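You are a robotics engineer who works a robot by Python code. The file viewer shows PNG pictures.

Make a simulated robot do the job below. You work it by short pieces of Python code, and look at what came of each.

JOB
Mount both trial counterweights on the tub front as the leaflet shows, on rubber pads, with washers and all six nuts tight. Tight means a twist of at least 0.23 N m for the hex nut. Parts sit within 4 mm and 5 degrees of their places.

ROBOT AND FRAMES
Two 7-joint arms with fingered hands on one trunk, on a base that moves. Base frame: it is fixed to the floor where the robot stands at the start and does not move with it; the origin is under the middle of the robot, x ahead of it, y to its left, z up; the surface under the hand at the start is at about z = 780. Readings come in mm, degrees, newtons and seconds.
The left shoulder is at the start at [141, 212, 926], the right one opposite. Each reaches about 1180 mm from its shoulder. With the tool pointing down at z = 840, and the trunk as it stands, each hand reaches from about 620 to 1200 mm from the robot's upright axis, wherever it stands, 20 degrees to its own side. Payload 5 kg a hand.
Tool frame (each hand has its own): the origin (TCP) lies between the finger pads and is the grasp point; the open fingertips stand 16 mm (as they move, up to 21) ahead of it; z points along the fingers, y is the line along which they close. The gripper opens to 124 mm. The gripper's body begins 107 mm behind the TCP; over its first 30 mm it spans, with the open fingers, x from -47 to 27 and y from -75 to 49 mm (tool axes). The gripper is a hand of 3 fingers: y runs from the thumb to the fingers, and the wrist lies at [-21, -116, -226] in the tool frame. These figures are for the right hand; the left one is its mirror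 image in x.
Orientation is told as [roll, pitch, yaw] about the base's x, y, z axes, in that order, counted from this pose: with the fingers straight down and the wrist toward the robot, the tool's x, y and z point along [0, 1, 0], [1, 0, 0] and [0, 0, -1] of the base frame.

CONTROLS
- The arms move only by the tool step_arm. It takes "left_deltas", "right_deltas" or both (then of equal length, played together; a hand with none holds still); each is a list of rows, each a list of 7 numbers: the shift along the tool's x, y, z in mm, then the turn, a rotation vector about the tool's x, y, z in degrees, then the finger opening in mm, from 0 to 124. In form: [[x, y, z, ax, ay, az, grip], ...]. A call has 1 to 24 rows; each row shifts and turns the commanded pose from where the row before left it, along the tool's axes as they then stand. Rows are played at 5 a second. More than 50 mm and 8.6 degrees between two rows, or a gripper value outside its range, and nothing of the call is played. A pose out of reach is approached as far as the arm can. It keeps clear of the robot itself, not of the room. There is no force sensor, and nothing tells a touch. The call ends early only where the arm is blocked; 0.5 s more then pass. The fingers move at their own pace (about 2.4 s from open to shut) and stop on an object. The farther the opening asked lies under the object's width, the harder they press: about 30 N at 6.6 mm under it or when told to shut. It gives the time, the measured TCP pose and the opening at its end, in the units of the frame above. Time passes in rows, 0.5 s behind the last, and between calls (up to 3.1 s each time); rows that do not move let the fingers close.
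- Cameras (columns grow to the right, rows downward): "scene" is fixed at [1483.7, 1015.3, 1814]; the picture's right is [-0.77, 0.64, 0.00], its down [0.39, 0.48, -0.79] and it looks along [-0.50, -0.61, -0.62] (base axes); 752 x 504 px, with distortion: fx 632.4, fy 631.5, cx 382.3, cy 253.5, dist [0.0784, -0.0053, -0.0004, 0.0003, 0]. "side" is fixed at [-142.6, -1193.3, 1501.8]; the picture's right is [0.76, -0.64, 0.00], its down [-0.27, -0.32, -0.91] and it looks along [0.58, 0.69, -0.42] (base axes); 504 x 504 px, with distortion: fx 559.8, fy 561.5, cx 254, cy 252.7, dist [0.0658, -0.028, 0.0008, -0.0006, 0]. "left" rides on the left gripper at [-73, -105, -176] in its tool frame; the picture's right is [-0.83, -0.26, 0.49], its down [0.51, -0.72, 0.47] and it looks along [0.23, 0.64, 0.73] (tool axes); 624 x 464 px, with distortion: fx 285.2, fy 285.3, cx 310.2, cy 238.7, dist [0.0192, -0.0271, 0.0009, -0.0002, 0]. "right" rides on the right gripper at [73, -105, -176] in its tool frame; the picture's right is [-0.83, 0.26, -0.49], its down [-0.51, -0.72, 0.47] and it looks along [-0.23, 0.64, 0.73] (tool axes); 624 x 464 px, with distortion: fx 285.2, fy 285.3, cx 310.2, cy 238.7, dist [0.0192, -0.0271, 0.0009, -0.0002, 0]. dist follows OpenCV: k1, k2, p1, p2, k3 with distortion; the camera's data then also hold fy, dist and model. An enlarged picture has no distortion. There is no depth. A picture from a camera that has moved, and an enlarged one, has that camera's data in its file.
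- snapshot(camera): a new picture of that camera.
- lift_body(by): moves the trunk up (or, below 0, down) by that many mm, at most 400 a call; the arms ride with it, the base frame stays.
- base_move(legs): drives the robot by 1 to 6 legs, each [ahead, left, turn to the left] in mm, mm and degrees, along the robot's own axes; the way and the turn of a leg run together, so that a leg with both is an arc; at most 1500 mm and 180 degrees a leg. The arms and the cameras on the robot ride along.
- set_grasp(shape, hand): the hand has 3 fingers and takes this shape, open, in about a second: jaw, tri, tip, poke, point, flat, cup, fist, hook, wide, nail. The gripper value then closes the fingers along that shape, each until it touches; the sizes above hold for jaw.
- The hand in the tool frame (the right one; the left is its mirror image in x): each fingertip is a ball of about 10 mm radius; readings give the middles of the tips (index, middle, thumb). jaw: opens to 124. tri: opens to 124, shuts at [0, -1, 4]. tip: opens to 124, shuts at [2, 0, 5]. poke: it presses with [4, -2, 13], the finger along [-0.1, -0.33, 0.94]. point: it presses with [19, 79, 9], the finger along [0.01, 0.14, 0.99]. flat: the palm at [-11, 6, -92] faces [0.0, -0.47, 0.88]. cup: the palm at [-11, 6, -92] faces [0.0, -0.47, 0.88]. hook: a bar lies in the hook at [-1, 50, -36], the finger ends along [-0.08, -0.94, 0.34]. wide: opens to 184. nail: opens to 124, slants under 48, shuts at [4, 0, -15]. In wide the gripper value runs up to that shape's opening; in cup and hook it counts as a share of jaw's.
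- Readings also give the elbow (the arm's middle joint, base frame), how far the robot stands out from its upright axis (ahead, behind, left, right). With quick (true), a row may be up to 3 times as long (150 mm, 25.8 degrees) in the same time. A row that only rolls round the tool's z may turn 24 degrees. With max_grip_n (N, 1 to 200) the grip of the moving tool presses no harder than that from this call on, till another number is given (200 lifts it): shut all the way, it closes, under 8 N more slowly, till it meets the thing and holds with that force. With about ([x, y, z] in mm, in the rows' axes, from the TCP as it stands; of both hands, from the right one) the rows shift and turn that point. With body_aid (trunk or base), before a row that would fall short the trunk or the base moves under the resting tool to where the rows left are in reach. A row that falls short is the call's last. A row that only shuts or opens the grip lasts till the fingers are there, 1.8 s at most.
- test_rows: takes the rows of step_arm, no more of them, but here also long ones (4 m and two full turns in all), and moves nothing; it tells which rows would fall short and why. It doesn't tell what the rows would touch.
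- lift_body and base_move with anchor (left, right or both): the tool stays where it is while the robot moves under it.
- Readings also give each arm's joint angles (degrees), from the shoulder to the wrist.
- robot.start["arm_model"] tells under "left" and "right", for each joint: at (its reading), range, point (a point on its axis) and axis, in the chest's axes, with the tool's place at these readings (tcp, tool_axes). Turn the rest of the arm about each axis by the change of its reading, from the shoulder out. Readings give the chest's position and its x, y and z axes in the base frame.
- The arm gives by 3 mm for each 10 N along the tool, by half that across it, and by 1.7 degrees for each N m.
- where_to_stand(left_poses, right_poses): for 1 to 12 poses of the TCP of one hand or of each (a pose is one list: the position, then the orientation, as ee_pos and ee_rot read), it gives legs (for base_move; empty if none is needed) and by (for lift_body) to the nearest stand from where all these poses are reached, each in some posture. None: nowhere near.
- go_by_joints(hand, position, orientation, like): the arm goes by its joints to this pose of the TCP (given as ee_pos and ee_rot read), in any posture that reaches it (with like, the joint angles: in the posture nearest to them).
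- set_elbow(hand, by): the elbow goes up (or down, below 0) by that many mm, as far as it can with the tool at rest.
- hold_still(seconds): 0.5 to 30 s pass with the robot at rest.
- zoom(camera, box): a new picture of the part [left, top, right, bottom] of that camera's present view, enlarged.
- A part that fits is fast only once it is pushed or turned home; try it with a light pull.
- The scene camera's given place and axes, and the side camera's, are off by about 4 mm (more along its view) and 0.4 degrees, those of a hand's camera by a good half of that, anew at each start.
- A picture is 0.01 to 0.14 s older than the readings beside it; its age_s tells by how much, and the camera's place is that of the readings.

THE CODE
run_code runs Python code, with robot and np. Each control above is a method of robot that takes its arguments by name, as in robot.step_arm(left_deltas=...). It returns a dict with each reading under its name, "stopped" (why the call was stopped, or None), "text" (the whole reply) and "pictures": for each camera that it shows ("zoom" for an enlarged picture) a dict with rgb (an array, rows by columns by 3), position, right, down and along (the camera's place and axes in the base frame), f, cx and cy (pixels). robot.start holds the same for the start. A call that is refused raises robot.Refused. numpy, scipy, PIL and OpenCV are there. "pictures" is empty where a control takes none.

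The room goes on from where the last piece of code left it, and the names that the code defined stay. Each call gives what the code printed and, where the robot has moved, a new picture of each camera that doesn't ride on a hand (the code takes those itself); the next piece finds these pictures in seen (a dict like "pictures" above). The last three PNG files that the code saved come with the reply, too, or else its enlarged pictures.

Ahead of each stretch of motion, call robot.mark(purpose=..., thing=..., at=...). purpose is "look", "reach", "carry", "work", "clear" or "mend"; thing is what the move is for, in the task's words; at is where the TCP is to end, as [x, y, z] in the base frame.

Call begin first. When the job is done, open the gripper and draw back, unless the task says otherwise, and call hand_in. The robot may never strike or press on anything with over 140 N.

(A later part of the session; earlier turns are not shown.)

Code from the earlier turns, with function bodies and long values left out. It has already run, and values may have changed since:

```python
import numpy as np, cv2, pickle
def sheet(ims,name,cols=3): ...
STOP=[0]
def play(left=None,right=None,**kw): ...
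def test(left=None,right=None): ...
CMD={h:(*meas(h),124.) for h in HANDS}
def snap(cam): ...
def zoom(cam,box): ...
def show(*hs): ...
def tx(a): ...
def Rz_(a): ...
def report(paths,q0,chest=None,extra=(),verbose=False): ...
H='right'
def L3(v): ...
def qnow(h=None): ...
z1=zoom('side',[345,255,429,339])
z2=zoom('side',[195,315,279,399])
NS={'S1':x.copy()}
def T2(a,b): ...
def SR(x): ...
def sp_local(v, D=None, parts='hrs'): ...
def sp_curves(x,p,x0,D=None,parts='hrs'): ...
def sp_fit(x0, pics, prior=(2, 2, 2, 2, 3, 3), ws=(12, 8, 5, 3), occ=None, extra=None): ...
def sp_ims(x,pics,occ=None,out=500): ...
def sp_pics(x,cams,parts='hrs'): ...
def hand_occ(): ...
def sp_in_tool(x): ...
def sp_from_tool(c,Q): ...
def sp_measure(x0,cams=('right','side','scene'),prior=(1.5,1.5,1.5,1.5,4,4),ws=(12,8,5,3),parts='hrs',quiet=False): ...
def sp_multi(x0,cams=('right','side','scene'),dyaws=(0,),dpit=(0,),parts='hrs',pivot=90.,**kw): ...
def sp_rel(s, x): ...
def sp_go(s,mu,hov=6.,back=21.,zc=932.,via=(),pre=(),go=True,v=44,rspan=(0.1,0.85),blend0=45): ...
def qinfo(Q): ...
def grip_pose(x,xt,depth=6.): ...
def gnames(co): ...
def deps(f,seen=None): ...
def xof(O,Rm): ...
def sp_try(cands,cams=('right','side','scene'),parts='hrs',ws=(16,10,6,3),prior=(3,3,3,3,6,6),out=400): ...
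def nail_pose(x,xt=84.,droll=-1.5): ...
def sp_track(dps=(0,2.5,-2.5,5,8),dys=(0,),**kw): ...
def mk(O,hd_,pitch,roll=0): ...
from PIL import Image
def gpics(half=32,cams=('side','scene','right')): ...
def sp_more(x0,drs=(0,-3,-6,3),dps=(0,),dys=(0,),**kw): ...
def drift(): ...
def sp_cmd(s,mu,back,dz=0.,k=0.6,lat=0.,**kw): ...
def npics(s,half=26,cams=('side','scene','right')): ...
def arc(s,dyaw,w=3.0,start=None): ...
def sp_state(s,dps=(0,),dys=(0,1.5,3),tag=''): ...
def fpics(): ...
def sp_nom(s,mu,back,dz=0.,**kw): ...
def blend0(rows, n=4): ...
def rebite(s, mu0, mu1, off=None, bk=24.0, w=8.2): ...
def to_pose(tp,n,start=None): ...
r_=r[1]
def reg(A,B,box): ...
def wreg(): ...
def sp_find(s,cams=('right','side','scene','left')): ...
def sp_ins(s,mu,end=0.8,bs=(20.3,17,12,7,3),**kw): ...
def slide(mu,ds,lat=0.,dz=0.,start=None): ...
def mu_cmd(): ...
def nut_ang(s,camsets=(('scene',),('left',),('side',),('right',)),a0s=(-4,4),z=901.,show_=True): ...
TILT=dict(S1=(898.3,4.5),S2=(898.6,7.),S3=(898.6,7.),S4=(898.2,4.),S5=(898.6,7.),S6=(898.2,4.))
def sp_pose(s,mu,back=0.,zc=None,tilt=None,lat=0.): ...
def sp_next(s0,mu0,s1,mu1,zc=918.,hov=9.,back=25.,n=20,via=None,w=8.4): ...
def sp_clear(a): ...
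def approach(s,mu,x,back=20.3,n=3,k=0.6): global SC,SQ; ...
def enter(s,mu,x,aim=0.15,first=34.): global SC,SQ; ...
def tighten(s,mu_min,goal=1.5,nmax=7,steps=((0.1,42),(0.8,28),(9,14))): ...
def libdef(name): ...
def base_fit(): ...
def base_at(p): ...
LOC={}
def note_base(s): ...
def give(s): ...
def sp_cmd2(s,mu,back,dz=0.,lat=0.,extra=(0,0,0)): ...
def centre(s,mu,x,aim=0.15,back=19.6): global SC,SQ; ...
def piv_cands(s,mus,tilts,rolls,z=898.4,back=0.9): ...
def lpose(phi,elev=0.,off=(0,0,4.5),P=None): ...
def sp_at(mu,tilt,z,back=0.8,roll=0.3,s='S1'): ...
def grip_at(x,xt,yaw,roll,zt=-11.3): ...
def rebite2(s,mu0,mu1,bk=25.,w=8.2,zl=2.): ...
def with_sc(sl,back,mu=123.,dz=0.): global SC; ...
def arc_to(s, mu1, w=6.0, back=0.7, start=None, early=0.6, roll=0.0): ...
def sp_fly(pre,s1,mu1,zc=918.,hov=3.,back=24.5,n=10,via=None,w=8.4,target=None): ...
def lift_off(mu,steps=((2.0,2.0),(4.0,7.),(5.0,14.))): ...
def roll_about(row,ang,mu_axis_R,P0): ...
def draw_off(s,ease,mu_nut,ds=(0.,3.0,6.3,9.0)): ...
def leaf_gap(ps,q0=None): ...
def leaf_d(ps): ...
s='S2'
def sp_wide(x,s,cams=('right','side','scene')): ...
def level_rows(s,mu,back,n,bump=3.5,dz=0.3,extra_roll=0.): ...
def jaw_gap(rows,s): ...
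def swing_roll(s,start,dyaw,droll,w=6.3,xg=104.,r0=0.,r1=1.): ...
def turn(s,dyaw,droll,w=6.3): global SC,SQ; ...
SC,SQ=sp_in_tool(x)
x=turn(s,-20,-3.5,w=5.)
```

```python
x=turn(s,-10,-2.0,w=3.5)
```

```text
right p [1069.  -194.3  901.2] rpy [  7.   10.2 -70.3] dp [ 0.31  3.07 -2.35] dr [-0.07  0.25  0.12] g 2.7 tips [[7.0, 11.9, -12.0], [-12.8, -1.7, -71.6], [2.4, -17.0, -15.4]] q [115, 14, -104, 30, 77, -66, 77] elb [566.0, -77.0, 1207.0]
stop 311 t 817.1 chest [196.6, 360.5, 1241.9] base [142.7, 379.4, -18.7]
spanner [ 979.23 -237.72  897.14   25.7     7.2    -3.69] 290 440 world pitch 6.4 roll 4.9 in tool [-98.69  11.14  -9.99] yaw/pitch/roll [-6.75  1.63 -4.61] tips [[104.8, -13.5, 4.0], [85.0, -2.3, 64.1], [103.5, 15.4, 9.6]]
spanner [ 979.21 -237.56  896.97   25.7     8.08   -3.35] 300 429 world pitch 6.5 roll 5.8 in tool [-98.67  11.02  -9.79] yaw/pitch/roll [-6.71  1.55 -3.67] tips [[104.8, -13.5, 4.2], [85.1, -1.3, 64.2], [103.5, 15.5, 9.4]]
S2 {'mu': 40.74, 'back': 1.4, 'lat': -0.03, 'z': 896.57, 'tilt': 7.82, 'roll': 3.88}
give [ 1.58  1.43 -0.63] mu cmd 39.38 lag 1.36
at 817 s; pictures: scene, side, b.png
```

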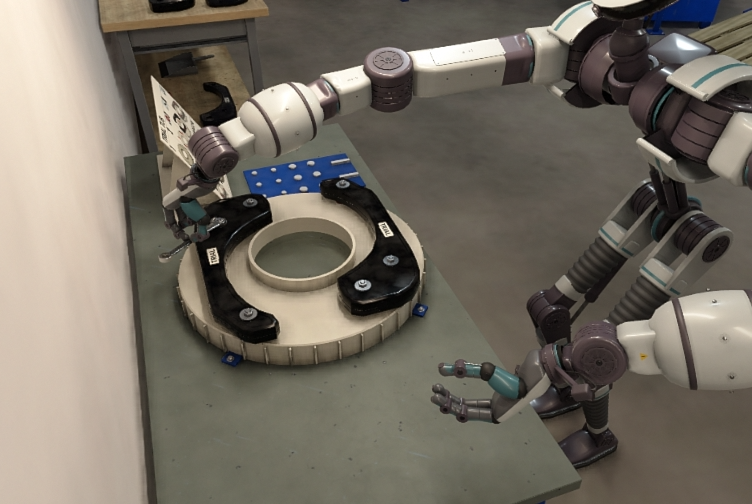

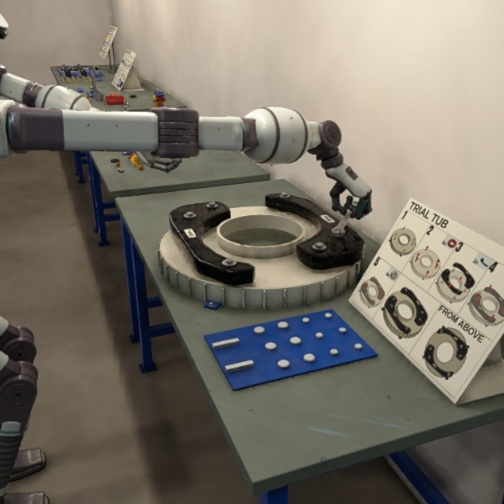

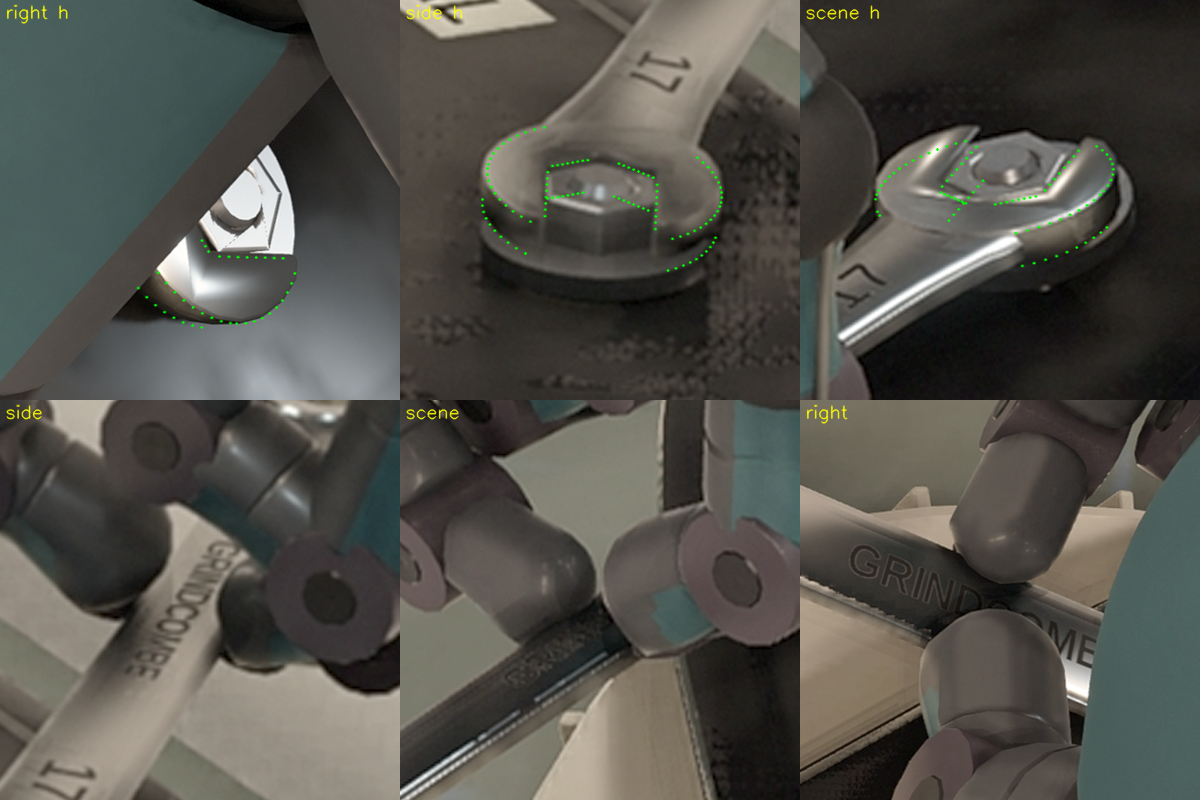

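```python
xL=x.copy(); rL=sp_rel(s,x); gL=give(s); mcL=mu_cmd()
p,R,g=CMD[H]; T=p+R@(SC+SQ@np.array([104,1.,0])); ax=R@SQ@np.array([1.,0,0]); c0=np.r_[NS[s][:2],0]; b=[]
for u in (0.5,1.):
    q=roll_about(CMD[H],-2.8*u,ax,T); Rz=Rz_(1.9*u); b.append((c0+Rz@(q[0]-c0)+np.array([0,0,0.3*u]),Rz@q[1],g))
robot.mark(purpose='clear',thing='hex nut',at=L3(b[-1][0])); play(right=b); show(H)
x,ims=sp_more(xL,drs=(0,-3,-6),dps=(0,1,-1),dys=(0,1,2),ws=(8,5,3,2),cams=('right','side','scene')); r=sp_rel(s,x)
print({k:float(v) for k,v in r.items()},'give',np.round(give(s),2),'was',np.round(gL,2),'cmd moved %.2f spanner moved %.2f, heading moved %.2f'%(mu_cmd()-mcL,r['mu']-rL['mu'],x[3]-xL[3]))
print('ring moved',((x[:3]+SR(x)[:,0]*188)-(xL[:3]+SR(xL)[:,0]*188)).round(2))
sheet(ims[:1]+ims[3:4]+ims[6:7]+gpics(),'b.png')
```

```text
right p [1068.4 -192.1  901.6] rpy [  7.7   7.1 -68.8] dp [ 0.98  2.65 -2.31] dr [-0.19 -0.35 -0.08] g 4.5 tips [[5.0, 12.9, -11.8], [-12.8, -1.7, -71.6], [3.3, -16.6, -17.0]] q [116, 17, -106, 37, 74, -64, 81] elb [552.0, -97.0, 1210.0]
stop 312 t 817.9 chest [196.9, 360.2, 1241.8] base [142.8, 379.4, -18.7]
spanner [ 978.9  -237.9   897.06   26.63    6.96   -3.7 ] 309 433 world pitch 6.4 roll 4.6 in tool [-99.53  10.87 -10.32] yaw/pitch/roll [-5.92  1.97 -1.92] tips [[103.6, -12.9, 4.7], [85.4, 1.6, 64.3], [104.8, 16.4, 10.8]]
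{'mu': 41.76, 'back': 0.94, 'lat': -0.15, 'z': 896.68, 'tilt': 7.4, 'roll': 2.7} give [ 0.85  1.88 -0.59] was [ 1.58  1.43 -0.63] cmd moved 1.88 spanner moved 1.02, heading moved 0.93
ring moved [-1.71  2.62 -0.2 ]
at 818 s; pictures: scene, side, b.png
```

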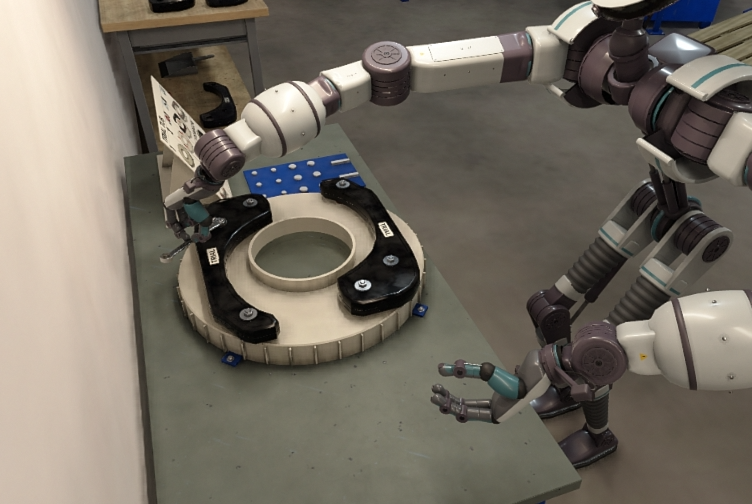

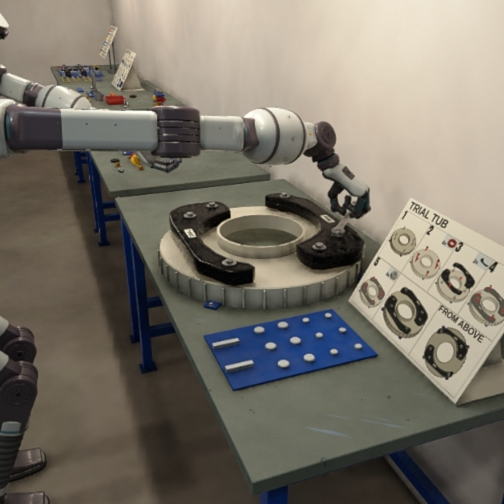

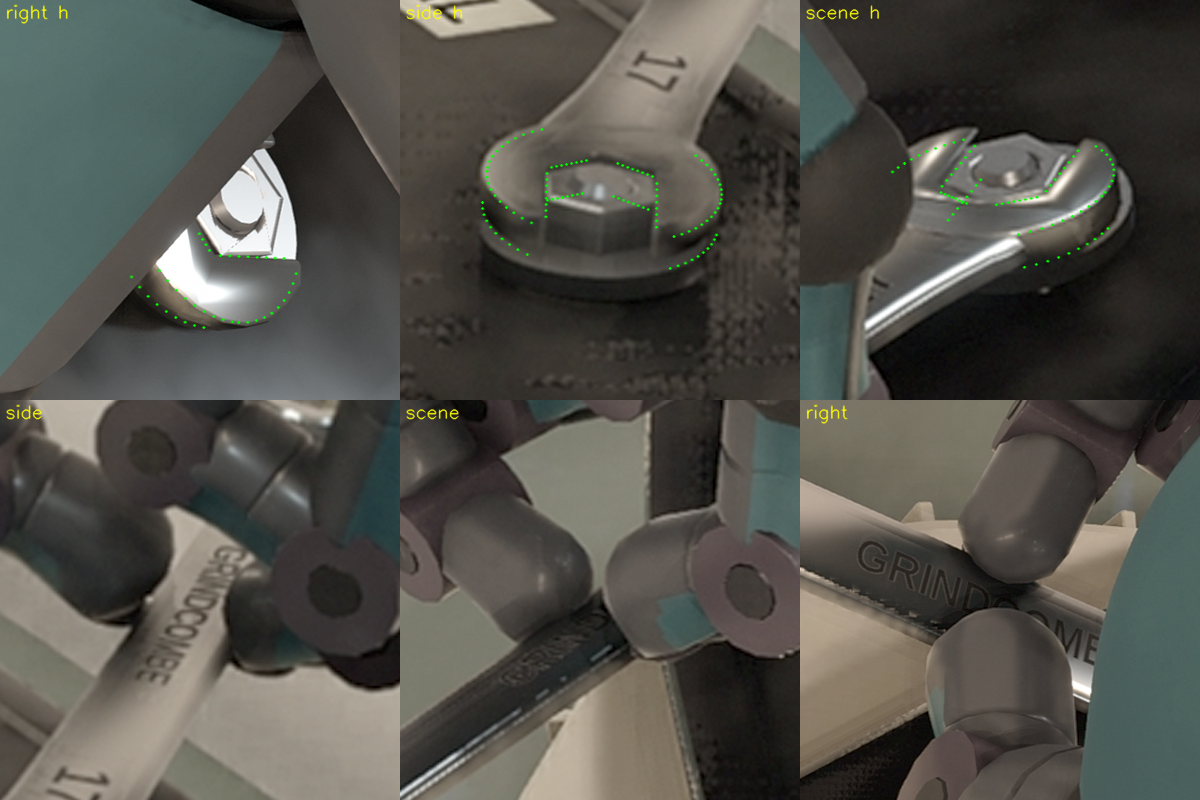

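```python
SC,SQ=sp_in_tool(x)
p,R,g=CMD[H]; T=p+R@(SC+SQ@np.array([104,1.,0])); ax=R@SQ@np.array([1.,0,0])
q=roll_about(CMD[H],-1.5,ax,T); Rz=Rz_(0.55); st=(c0+Rz@(q[0]-c0),Rz@q[1],g)
b=slide(42.3,(-1.5,-4.5,-8.3,-11.5),start=st); b=[(p_+np.array([0,0,dz]),R_,g_) for (p_,R_,g_),dz in zip(b,(0.1,0.5,1.0,1.4))]
print(test(right=b)[:30])
robot.mark(purpose='clear',thing='hex nut',at=L3(b[-1][0])); play(right=b); show(H)
x,ims=sp_find(s,cams=('right','side','scene')); print('give',np.round(give(s),2),'mu cmd',round(mu_cmd(),2))
sheet(ims[:1]+ims[3:4]+ims[6:7]+gpics(),'b.png')
```

```text
every row is in reach
right fi
right p [1074.4 -184.6  902.6] rpy [  7.8   6.1 -68.1] dp [-1.21  1.66 -2.67] dr [ 0.22 -0.09  0.26] g 4.1 tips [[7.7, 13.2, -11.3], [-12.8, -1.7, -71.6], [3.3, -16.6, -17.0]] q [116, 16, -106, 37, 73, -64, 82] elb [558.0, -94.0, 1210.0]
stop 313 t 819.3 chest [195.8, 359.8, 1241.5] base [142.8, 379.4, -18.7]
spanner [ 986.16 -230.94  900.07   27.16    4.16   -4.2 ] 321 428 world pitch 5.6 roll 1.8 in tool [-98.39  10.28 -12.  ] yaw/pitch/roll [-5.71  2.7  -3.78] tips [[105.2, -13.7, 3.4], [83.5, -0.5, 63.7], [103.5, 16.0, 10.9]]
spanner [ 986.13 -230.86  900.22   27.11    3.75   -4.36] 335 427 world pitch 5.6 roll 1.3 in tool [-98.37  10.17 -12.14] yaw/pitch/roll [-5.67  2.74 -4.21] tips [[105.2, -13.8, 3.2], [83.4, -1.0, 63.6], [103.5, 15.9, 10.9]]
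S2 {'mu': 42.41, 'back': 11.01, 'lat': 0.13, 'z': 899.92, 'tilt': 5.75, 'roll': -0.17}
give [ 0.98 -0.48 -0.93] mu cmd 42.36
at 819 s; pictures: scene, side, b.png
```

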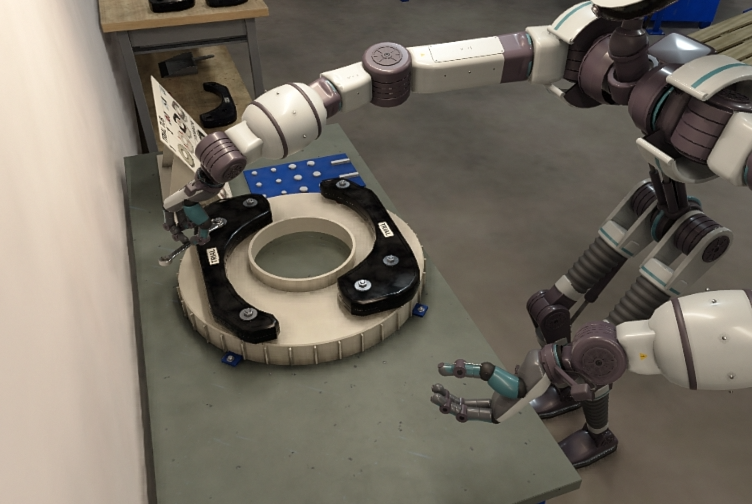

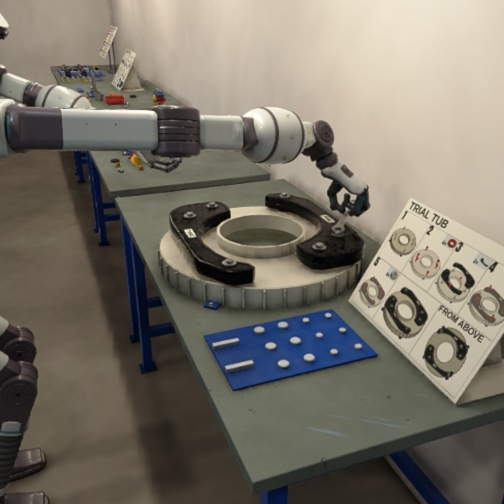

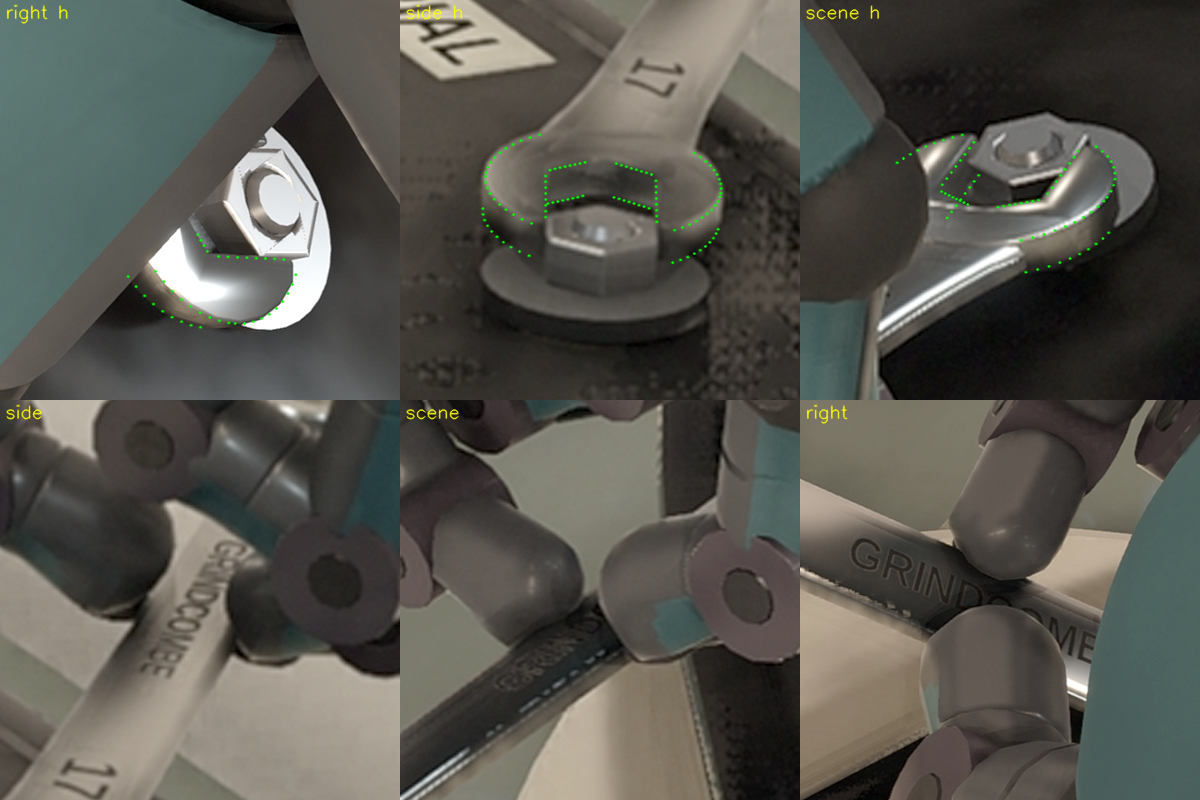

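```python
SC,SQ=sp_in_tool(x); NS['S2'][3]=12.4; NS['S3'][:2]=(872.1,-267.3); NS['S3'][3]=39.0
LOC['S3']=[np.sum(LOC['S2'],0)/len(LOC['S2'])*1.0]; print(LOC['S2'])
a=sp_fly(lift_off(42.4,steps=((3.0,0.8),(7.5,4.),(10.,11.))),'S3',189.0,zc=932.,n=20,hov=4.5,back=25.,via=(925,-150))
print(np.array([q[0] for q in a]).round(0).tolist()); print(np.array([q[0]+q[1]@SC for q in a]).round(0).tolist()); print(sp_clear(a)); print(test(right=a)[:30]); print(report({H:a},{H:qnow(H)}),leaf_d(a))
```

```text
[array([-0.73, -1.87, -1.02]), array([-1.94, -0.26,  0.05]), array([-0.98, -0.15, -0.87])]
[[1078.0, -184.0, 906.0], [1081.0, -181.0, 909.0], [1083.0, -180.0, 916.0], [1078.0, -179.0, 927.0], [1069.0, -177.0, 932.0], [1058.0, -176.0, 932.0], [1043.0, -174.0, 932.0], [1026.0, -174.0, 932.0], [1007.0, -173.0, 932.0], [987.0, -174.0, 932.0], [964.0, -177.0, 932.0], [941.0, -181.0, 932.0], [917.0, -186.0, 932.0], [893.0, -193.0, 932.0], [870.0, -200.0, 932.0], [847.0, -209.0, 932.0], [825.0, -219.0, 932.0], [805.0, -228.0, 932.0], [787.0, -238.0, 932.0], [771.0, -246.0, 932.0], [759.0, -254.0, 931.0], [750.0, -259.0, 922.0], [745.0, -262.0, 907.0]]
[[989.0, -230.0, 904.0], [993.0, -227.0, 907.0], [995.0, -225.0, 914.0], [993.0, -230.0, 925.0], [991.0, -238.0, 930.0], [988.0, -247.0, 930.0], [985.0, -255.0, 930.0], [980.0, -261.0, 930.0], [973.0, -267.0, 930.0], [966.0, -272.0, 930.0], [958.0, -276.0, 930.0], [948.0, -280.0, 930.0], [938.0, -283.0, 930.0], [928.0, -286.0, 930.0], [917.0, -288.0, 930.0], [906.0, -290.0, 930.0], [894.0, -290.0, 930.0], [883.0, -289.0, 930.0], [873.0, -287.0, 930.0], [864.0, -283.0, 930.0], [856.0, -277.0, 928.0], [848.0, -273.0, 919.0], [844.0, -272.0, 905.0]]
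[(0, 'S2', 0, 6, 899.4), (1, 'S2', 0, 8, 902.6), (2, 'S2', 0, 10, 909.6), (22, 'S3', 0, 13, 899.8)]
every row is in reach
right fi
 | right margin 25 (j6) room 174 dq 11.2 err 0.0 end [108, 50, -86, 63, 117, -89, -83] 192.3533031490713
at 819 s; pictures: scene, side
```

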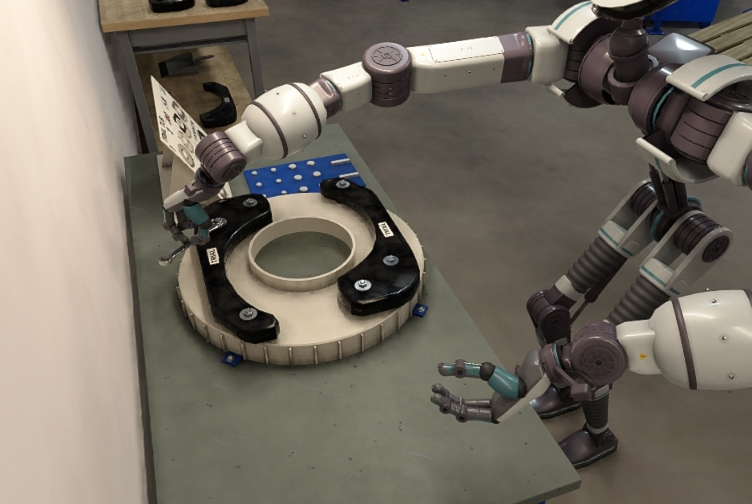

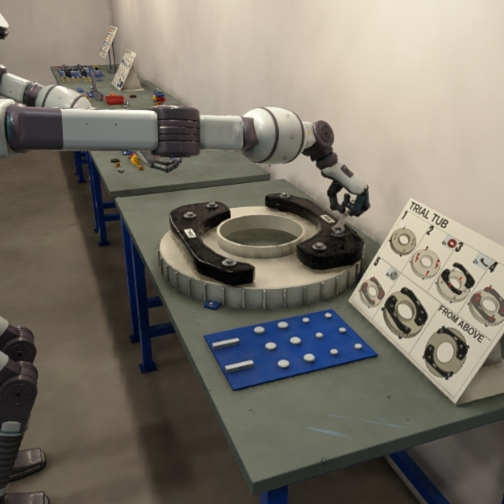

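```python
robot.mark(purpose='carry',thing='spanner',at=L3(a[-1][0]))
play(right=a); show(H); s='S3'; note_base(s)
x,ims=sp_find(s,cams=('right','side','scene')); x,ims=sp_wide(x,s); print(np.round(give(s),2), mu_cmd())
o=nut_ang(s,camsets=(('scene',),('side',),('right',)),a0s=(-3,3))
sheet(ims[:1]+ims[3:4]+ims[6:7]+gpics()+o[:3],'b.png')
```

```text
right p [ 745.4 -261.4  906.5] rpy [ 8.1  6.3 78.6] dp [ 0.26  0.48 -0.59] dr [0.02 0.26 0.23] g 3.1 tips [[7.1, 9.3, -15.3], [-12.8, -1.7, -71.6], [3.8, -16.8, -15.4]] q [109, 50, -87, 63, 118, -89, -83] elb [347.0, -276.0, 1186.0]
stop 314 t 824.5 chest [196.9, 359.6, 1240.6] base [142.7, 379.4, -18.7]
spanner [ 844.54 -270.37  905.49  173.14   21.22    2.29] 270 415 world pitch 4.7 roll -20.8 in tool [-97.97  10.79 -14.17] yaw/pitch/roll [ -5.87   4.   -26.56] tips [[104.3, -12.0, 3.4], [81.8, -24.7, 58.4], [103.7, 11.5, 15.1]]
spanner [ 844.64 -270.82  905.4   172.8    23.52    1.88] 282 428 world pitch 4.7 roll -23.1 in tool [-98.18  10.37 -14.06] yaw/pitch/roll [ -5.62   4.   -28.88] tips [[104.5, -12.2, 3.1], [81.9, -27.2, 57.4], [103.8, 10.8, 15.7]]
S3 {'mu': -172.2, 'back': 24.68, 'lat': -0.13, 'z': 905.42, 'tilt': -1.41, 'roll': -23.55}
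spanner [ 844.4  -275.26  909.04  171.75   21.83    0.54] 401 499 world pitch 3.6 roll -21.5 in tool [-98.36   5.61 -17.26] yaw/pitch/roll [ -4.2    4.96 -27.57] tips [[104.7, -13.4, 1.1], [80.8, -27.3, 55.2], [103.3, 10.0, 13.1]]
spanner [ 844.35 -275.35  909.19  171.71   21.85    0.49] 424 504 world pitch 3.5 roll -21.5 in tool [-98.31   5.49 -17.39] yaw/pitch/roll [ -4.15   4.99 -27.6 ] tips [[104.6, -13.4, 1.0], [80.8, -27.3, 55.1], [103.2, 10.0, 13.0]]
S3 {'mu': -173.4, 'back': 25.5, 'lat': 4.91, 'z': 909.25, 'tilt': -2.13, 'roll': -21.74}
[-0.16 -0.01  0.17] 188.8305672513575
(('scene',), [872.01, -267.04, 900.98, 36.74, -2.76, 0.02], array([-124.47,   19.92,  -14.38]))
(('scene',), [872.01, -267.02, 900.97, 36.73, -2.67, 0.02], array([-124.48,   19.94,  -14.39]))
(('side',), [872.48, -267.28, 901.06, 40.75, 0.03, -0.03], array([-124.97,   19.76,  -14.53]))
(('side',), [872.49, -267.28, 901.06, 41.48, 0.04, -0.03], array([-124.98,   19.77,  -14.53]))
(('right',), [869.08, -268.11, 904.84, 40.8, 0.02, -0.01], array([-121.33,   17.88,  -17.64]))
(('right',), [869.15, -268.08, 904.76, 40.76, 0.02, -0.01], array([-121.4 ,   17.93,  -17.57]))
at 825 s; pictures: scene, side, b.png
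```

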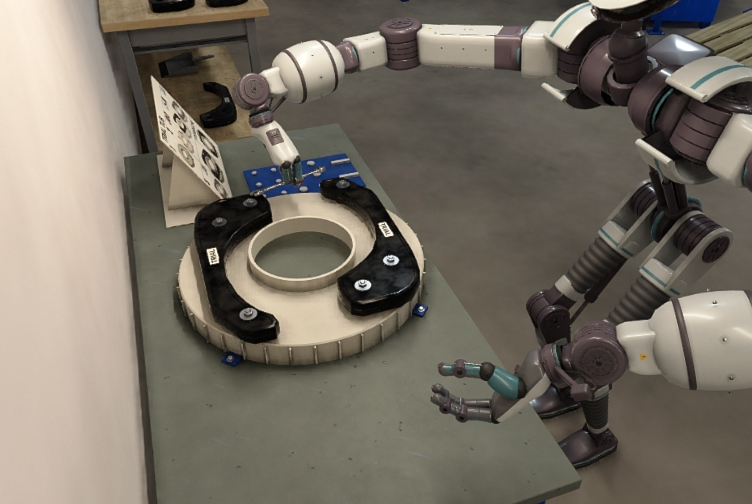

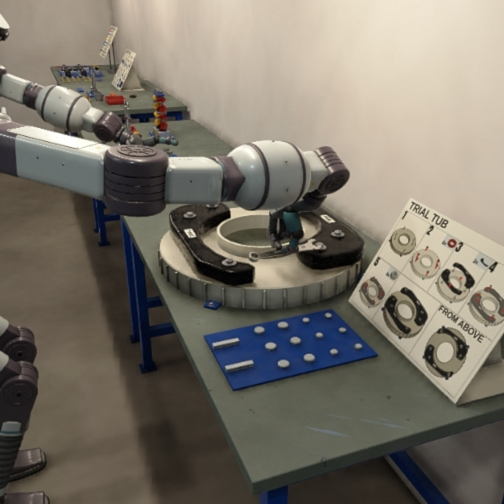

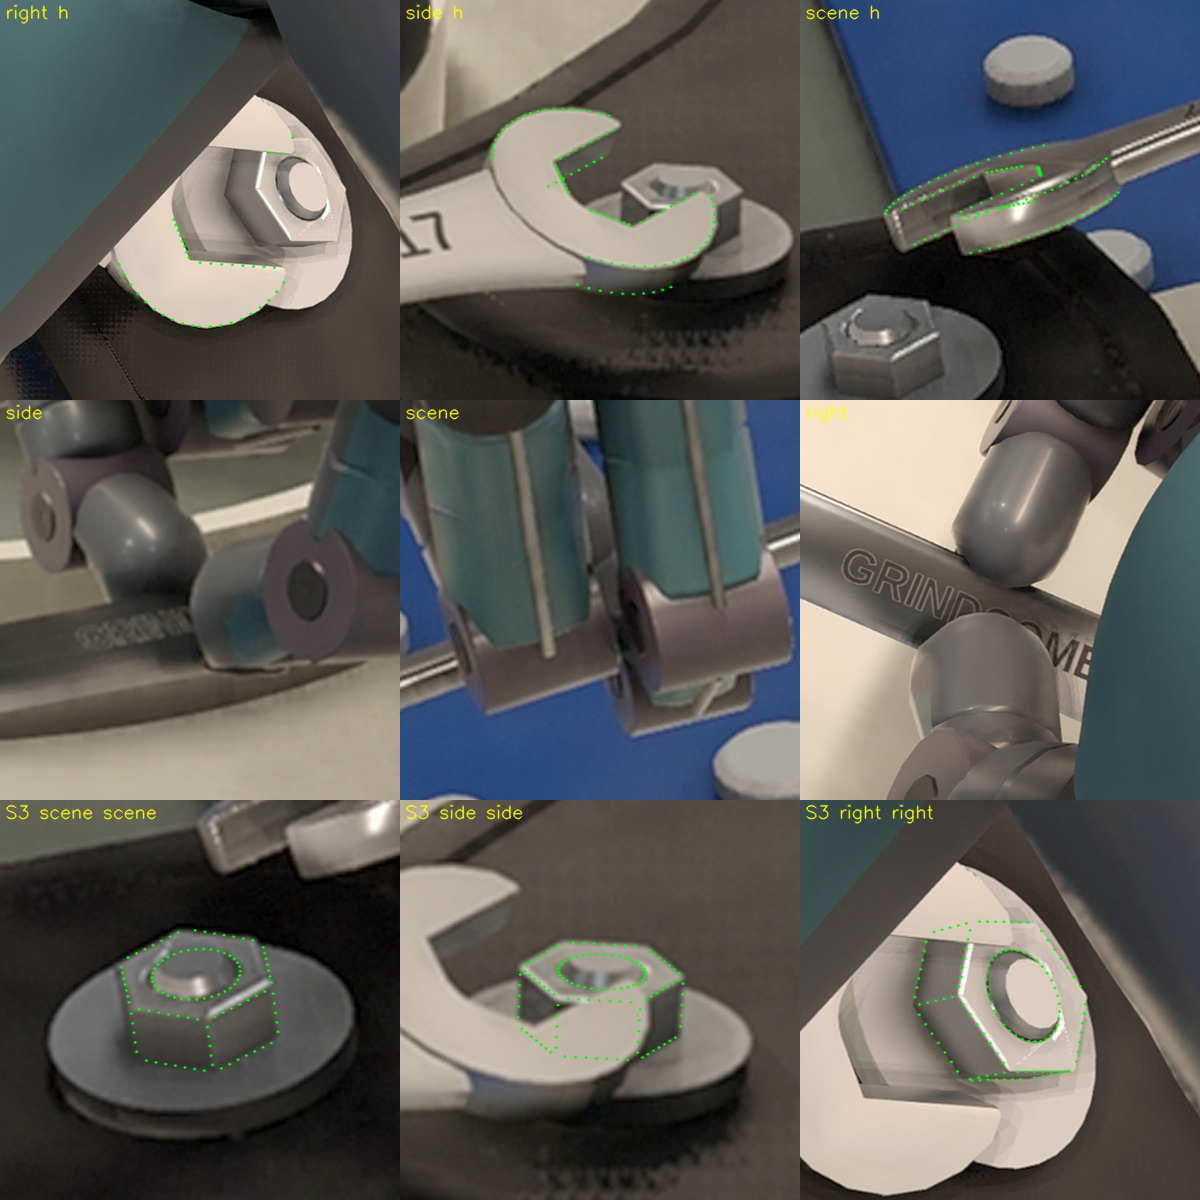

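```python
SC,SQ=sp_in_tool(x); NS['S3'][:2]=(872.2,-267.2); NS['S3'][3]=39.5; mu=189.5
TILT['S3']=(898.7,5.5)
a=level_rows(s,mu,20.6,5,bump=0.5,extra_roll=-0.7)
print(jaw_gap([CMD[H]]+a,s)); print(test(right=a)[:30],report({H:a},{H:qnow(H)}))
robot.mark(purpose='carry',thing='spanner',at=L3(a[-1][0]))
play(right=a); show(H); note_base(s)
x,ims=sp_find(s,cams=('right','side','scene')); print(np.round(give(s),2), mu_cmd())
o=nut_ang(s,camsets=(('scene',),('side',),('right',)),a0s=(-3,3))
sheet(ims[:1]+ims[3:4]+ims[6:7]+gpics()+o[:3],'b.png')
```

```text
[[9.2, 8.1, 900.0], [8.2, 8.3, 900.5], [5.7, 7.9, 900.5], [4.1, 6.2, 899.3], [3.2, 3.9, 897.1], [2.7, 1.8, 895.0]]
every row is in reach
right fi  | right margin 26 (j6) room 180 dq 4.7 err 0.0 end [114, 48, -95, 72, 100, -88, -73]
right p [ 749.3 -262.   900.8] rpy [ 8.8 28.7 82. ] dp [ 0.35  1.69 -0.34] dr [-0.08 -0.06 -0.11] g 1.2 tips [[5.5, 6.5, -14.9], [-12.8, -1.7, -71.6], [5.4, -5.6, -22.1]] q [115, 48, -95, 72, 100, -87, -73] elb [367.0, -273.0, 1206.0]
stop 315 t 826.0 chest [197.1, 360.3, 1239.8] base [142.7, 379.4, -18.7]
spanner [ 848.39 -273.23  905.89  171.47   -4.22    2.04] 134 258 world pitch 1.4 roll 4.5 in tool [-97.6   -0.1  -20.94] yaw/pitch/roll [ -0.13   7.3  -24.35] tips [[103.0, -9.1, 3.7], [77.7, -23.7, 56.3], [102.0, -1.0, 15.1]]
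spanner [ 848.42 -273.37  905.98  171.48   -4.59    1.67] 139 257 world pitch 1.0 roll 4.8 in tool [-97.64  -0.26 -20.96] yaw/pitch/roll [  0.05   7.68 -24.06] tips [[103.0, -9.3, 4.4], [77.3, -23.5, 56.9], [102.0, -1.1, 15.8]]
S3 {'mu': -173.3, 'back': 21.34, 'lat': 3.47, 'z': 905.87, 'tilt': 2.19, 'roll': 4.36}
[-1.02 -0.01  0.33] 189.330147559948
(('scene',), [872.02, -267.03, 900.99, 36.62, -2.1, 0.02], array([-119.84,   10.51,  -24.6 ]))
(('scene',), [872.01, -267.02, 900.99, 36.56, -2.03, 0.01], array([-119.83,   10.52,  -24.6 ]))
(('side',), [872.16, -267.51, 900.97, 40.3, 1.7, -2.17], array([-120.07,   10.12,  -24.4 ]))
(('side',), [872.17, -267.49, 900.97, 40.76, 1.97, -2.14], array([-120.08,   10.13,  -24.41]))
(('right',), [870.12, -265.76, 904.07, 39.9, -0.02, 0.03], array([-117.32,    9.9 ,  -27.43]))
(('right',), [872.25, -265.91, 901.2, 39.06, -2.9, -0.02], array([-119.8 ,   11.41,  -25.33]))
at 826 s; pictures: scene, side, b.png
```

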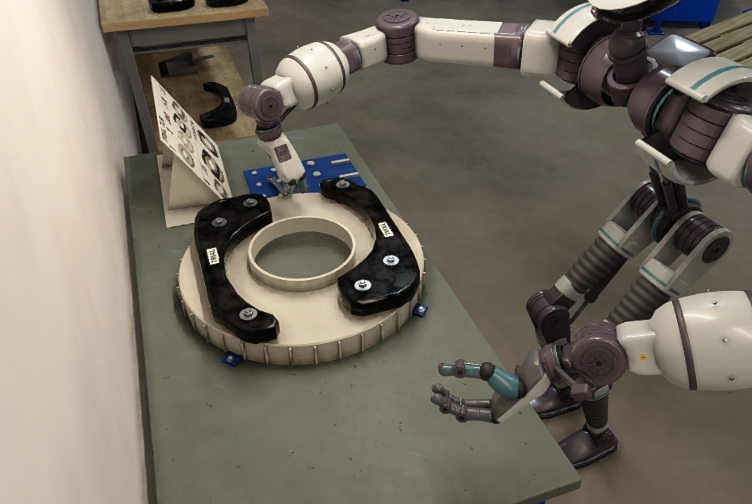

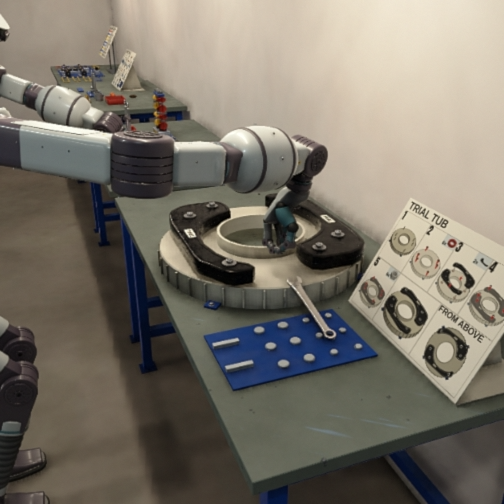

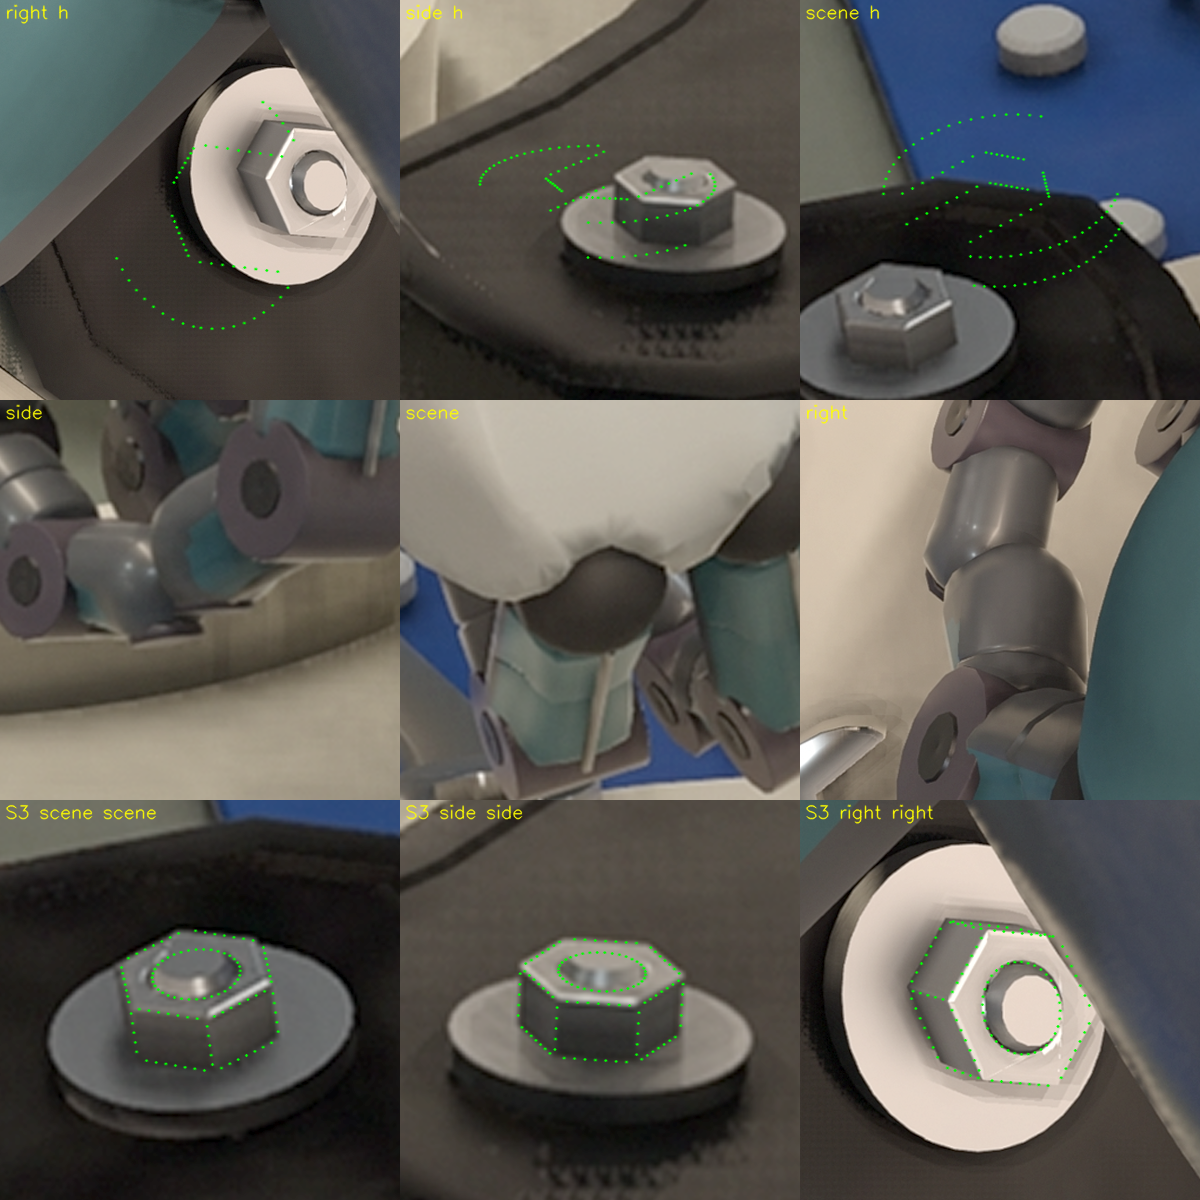

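```python
STOP+=1
p=snap('side'); q=snap('scene'); r_=snap('right')
z1=zoom('side',[255,250,375,370]); z2=zoom('scene',[235,145,345,219]); 
Image.fromarray(z1['rgb']).save('a.png'); Image.fromarray(z2['rgb']).save('b.png'); Image.fromarray(r_['rgb']).save('c.png')
print(z1['rgb'].shape,z2['rgb'].shape)
```

```text
Traceback (most recent call last):
  File "code394", line 2, in <module>
    STOP+=1
TypeError: 'int' object is not iterable
at 826 s; pictures: none, as the robot has not moved
```

```python
print(STOP)
p=snap('side'); q=snap('scene'); r_=snap('right')
z1=zoom('side',[255,250,375,370]); z2=zoom('scene',[235,145,345,219]); 
Image.fromarray(z1['rgb']).save('a.png'); Image.fromarray(z2['rgb']).save('b.png'); Image.fromarray(r_['rgb']).save('c.png')
print(z1['rgb'].shape,z2['rgb'].shape)
```

```text
[315]
(504, 504, 3) (503, 752, 3)
at 826 s; pictures: a.png, b.png, c.png
```

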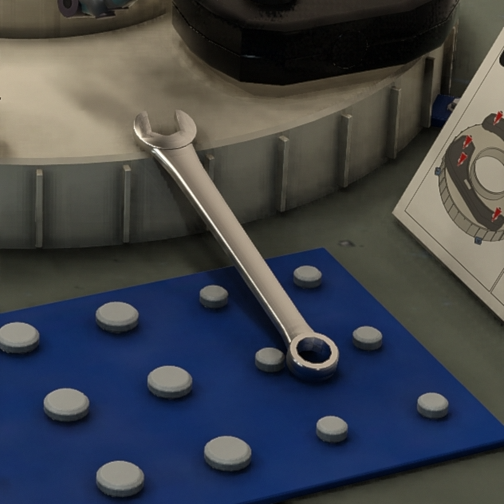

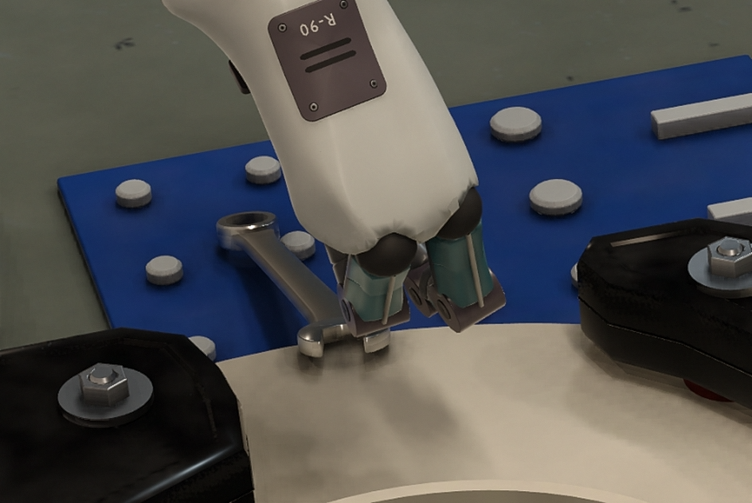

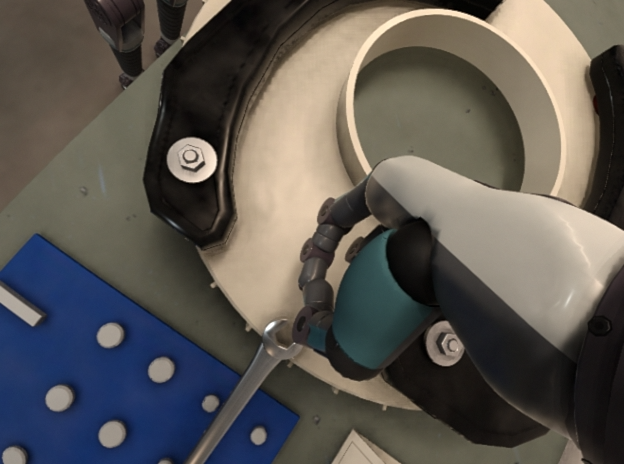

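```python
def ray_(p,uv):
    d=np.array(p['along'])+np.array(p['right'])*(uv[0]-p['cx'])/p['f']+np.array(p['down'])*(uv[1]-p['cy'])/p['f']; return np.array(p['position']),d/np.linalg.norm(d)
def tri_(rs):
    A=sum(np.eye(3)-np.outer(d,d) for o,d in rs); b=sum((np.eye(3)-np.outer(d,d))@o for o,d in rs); X=np.linalg.solve(A,b)
    return X,[round(float(np.linalg.norm(np.cross(X-o,d))),1) for o,d in rs]
Hd,e1=tri_([ray_(z1,(166,134)),ray_(z2,(342,336))]); Rg_,e2=tri_([ray_(z1,(313,357)),ray_(z2,(247,230))])
print(Hd,e1,Rg_,e2,np.linalg.norm(Rg_-Hd))
ex=(Rg_-Hd)/np.linalg.norm(Rg_-Hd); ey=np.cross([0,0,1],ex); ey/=np.linalg.norm(ey); R_=np.c_[ex,ey,np.cross(ex,ey)]
res=[]
for fl in (0,180):
    c=[xof(Rg_-ex*188,R_@tx(fl+dr)) for dr in (0,-6,6)]
    xf,ims=sp_try(c,cams=('side','scene','right'),ws=(14,9,5,3),prior=(4,4,4,3,6,8)); res.append((xf,ims))
sheet([im for xf,ims in res for im in ims[:3]+ims[3:4]+ims[6:7]+ims[8:9]][:12],'b.png',3)
```

```text
[ 740.25 -308.3   844.84] [3.1, 3.1] [ 687.99 -478.51  794.67] [2.3, 2.3] 184.9869471998984
spanner [ 740.92 -304.74  847.62 -106.82   13.91  -10.15] 305 482 world pitch -16.2 roll 5.6 in tool [ -7.95 -12.63  67.07] yaw/pitch/roll [-87.97  45.5  -45.16] tips [[-71.5, -3.9, 46.2], [-106.7, 24.2, 86.0], [-68.2, -0.4, 59.4]]
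spanner [ 743.52 -306.41  846.31   63.84 -153.22   60.33] 292 518 world pitch -15.3 roll -1.2 in tool [-10.99 -13.14  68.4 ] yaw/pitch/roll [-86.91  44.64 135.7 ] tips [[-71.8, 11.2, -48.1], [-106.6, -13.5, -90.5], [-68.3, 8.6, -61.4]]
at 826 s; pictures: b.png
```

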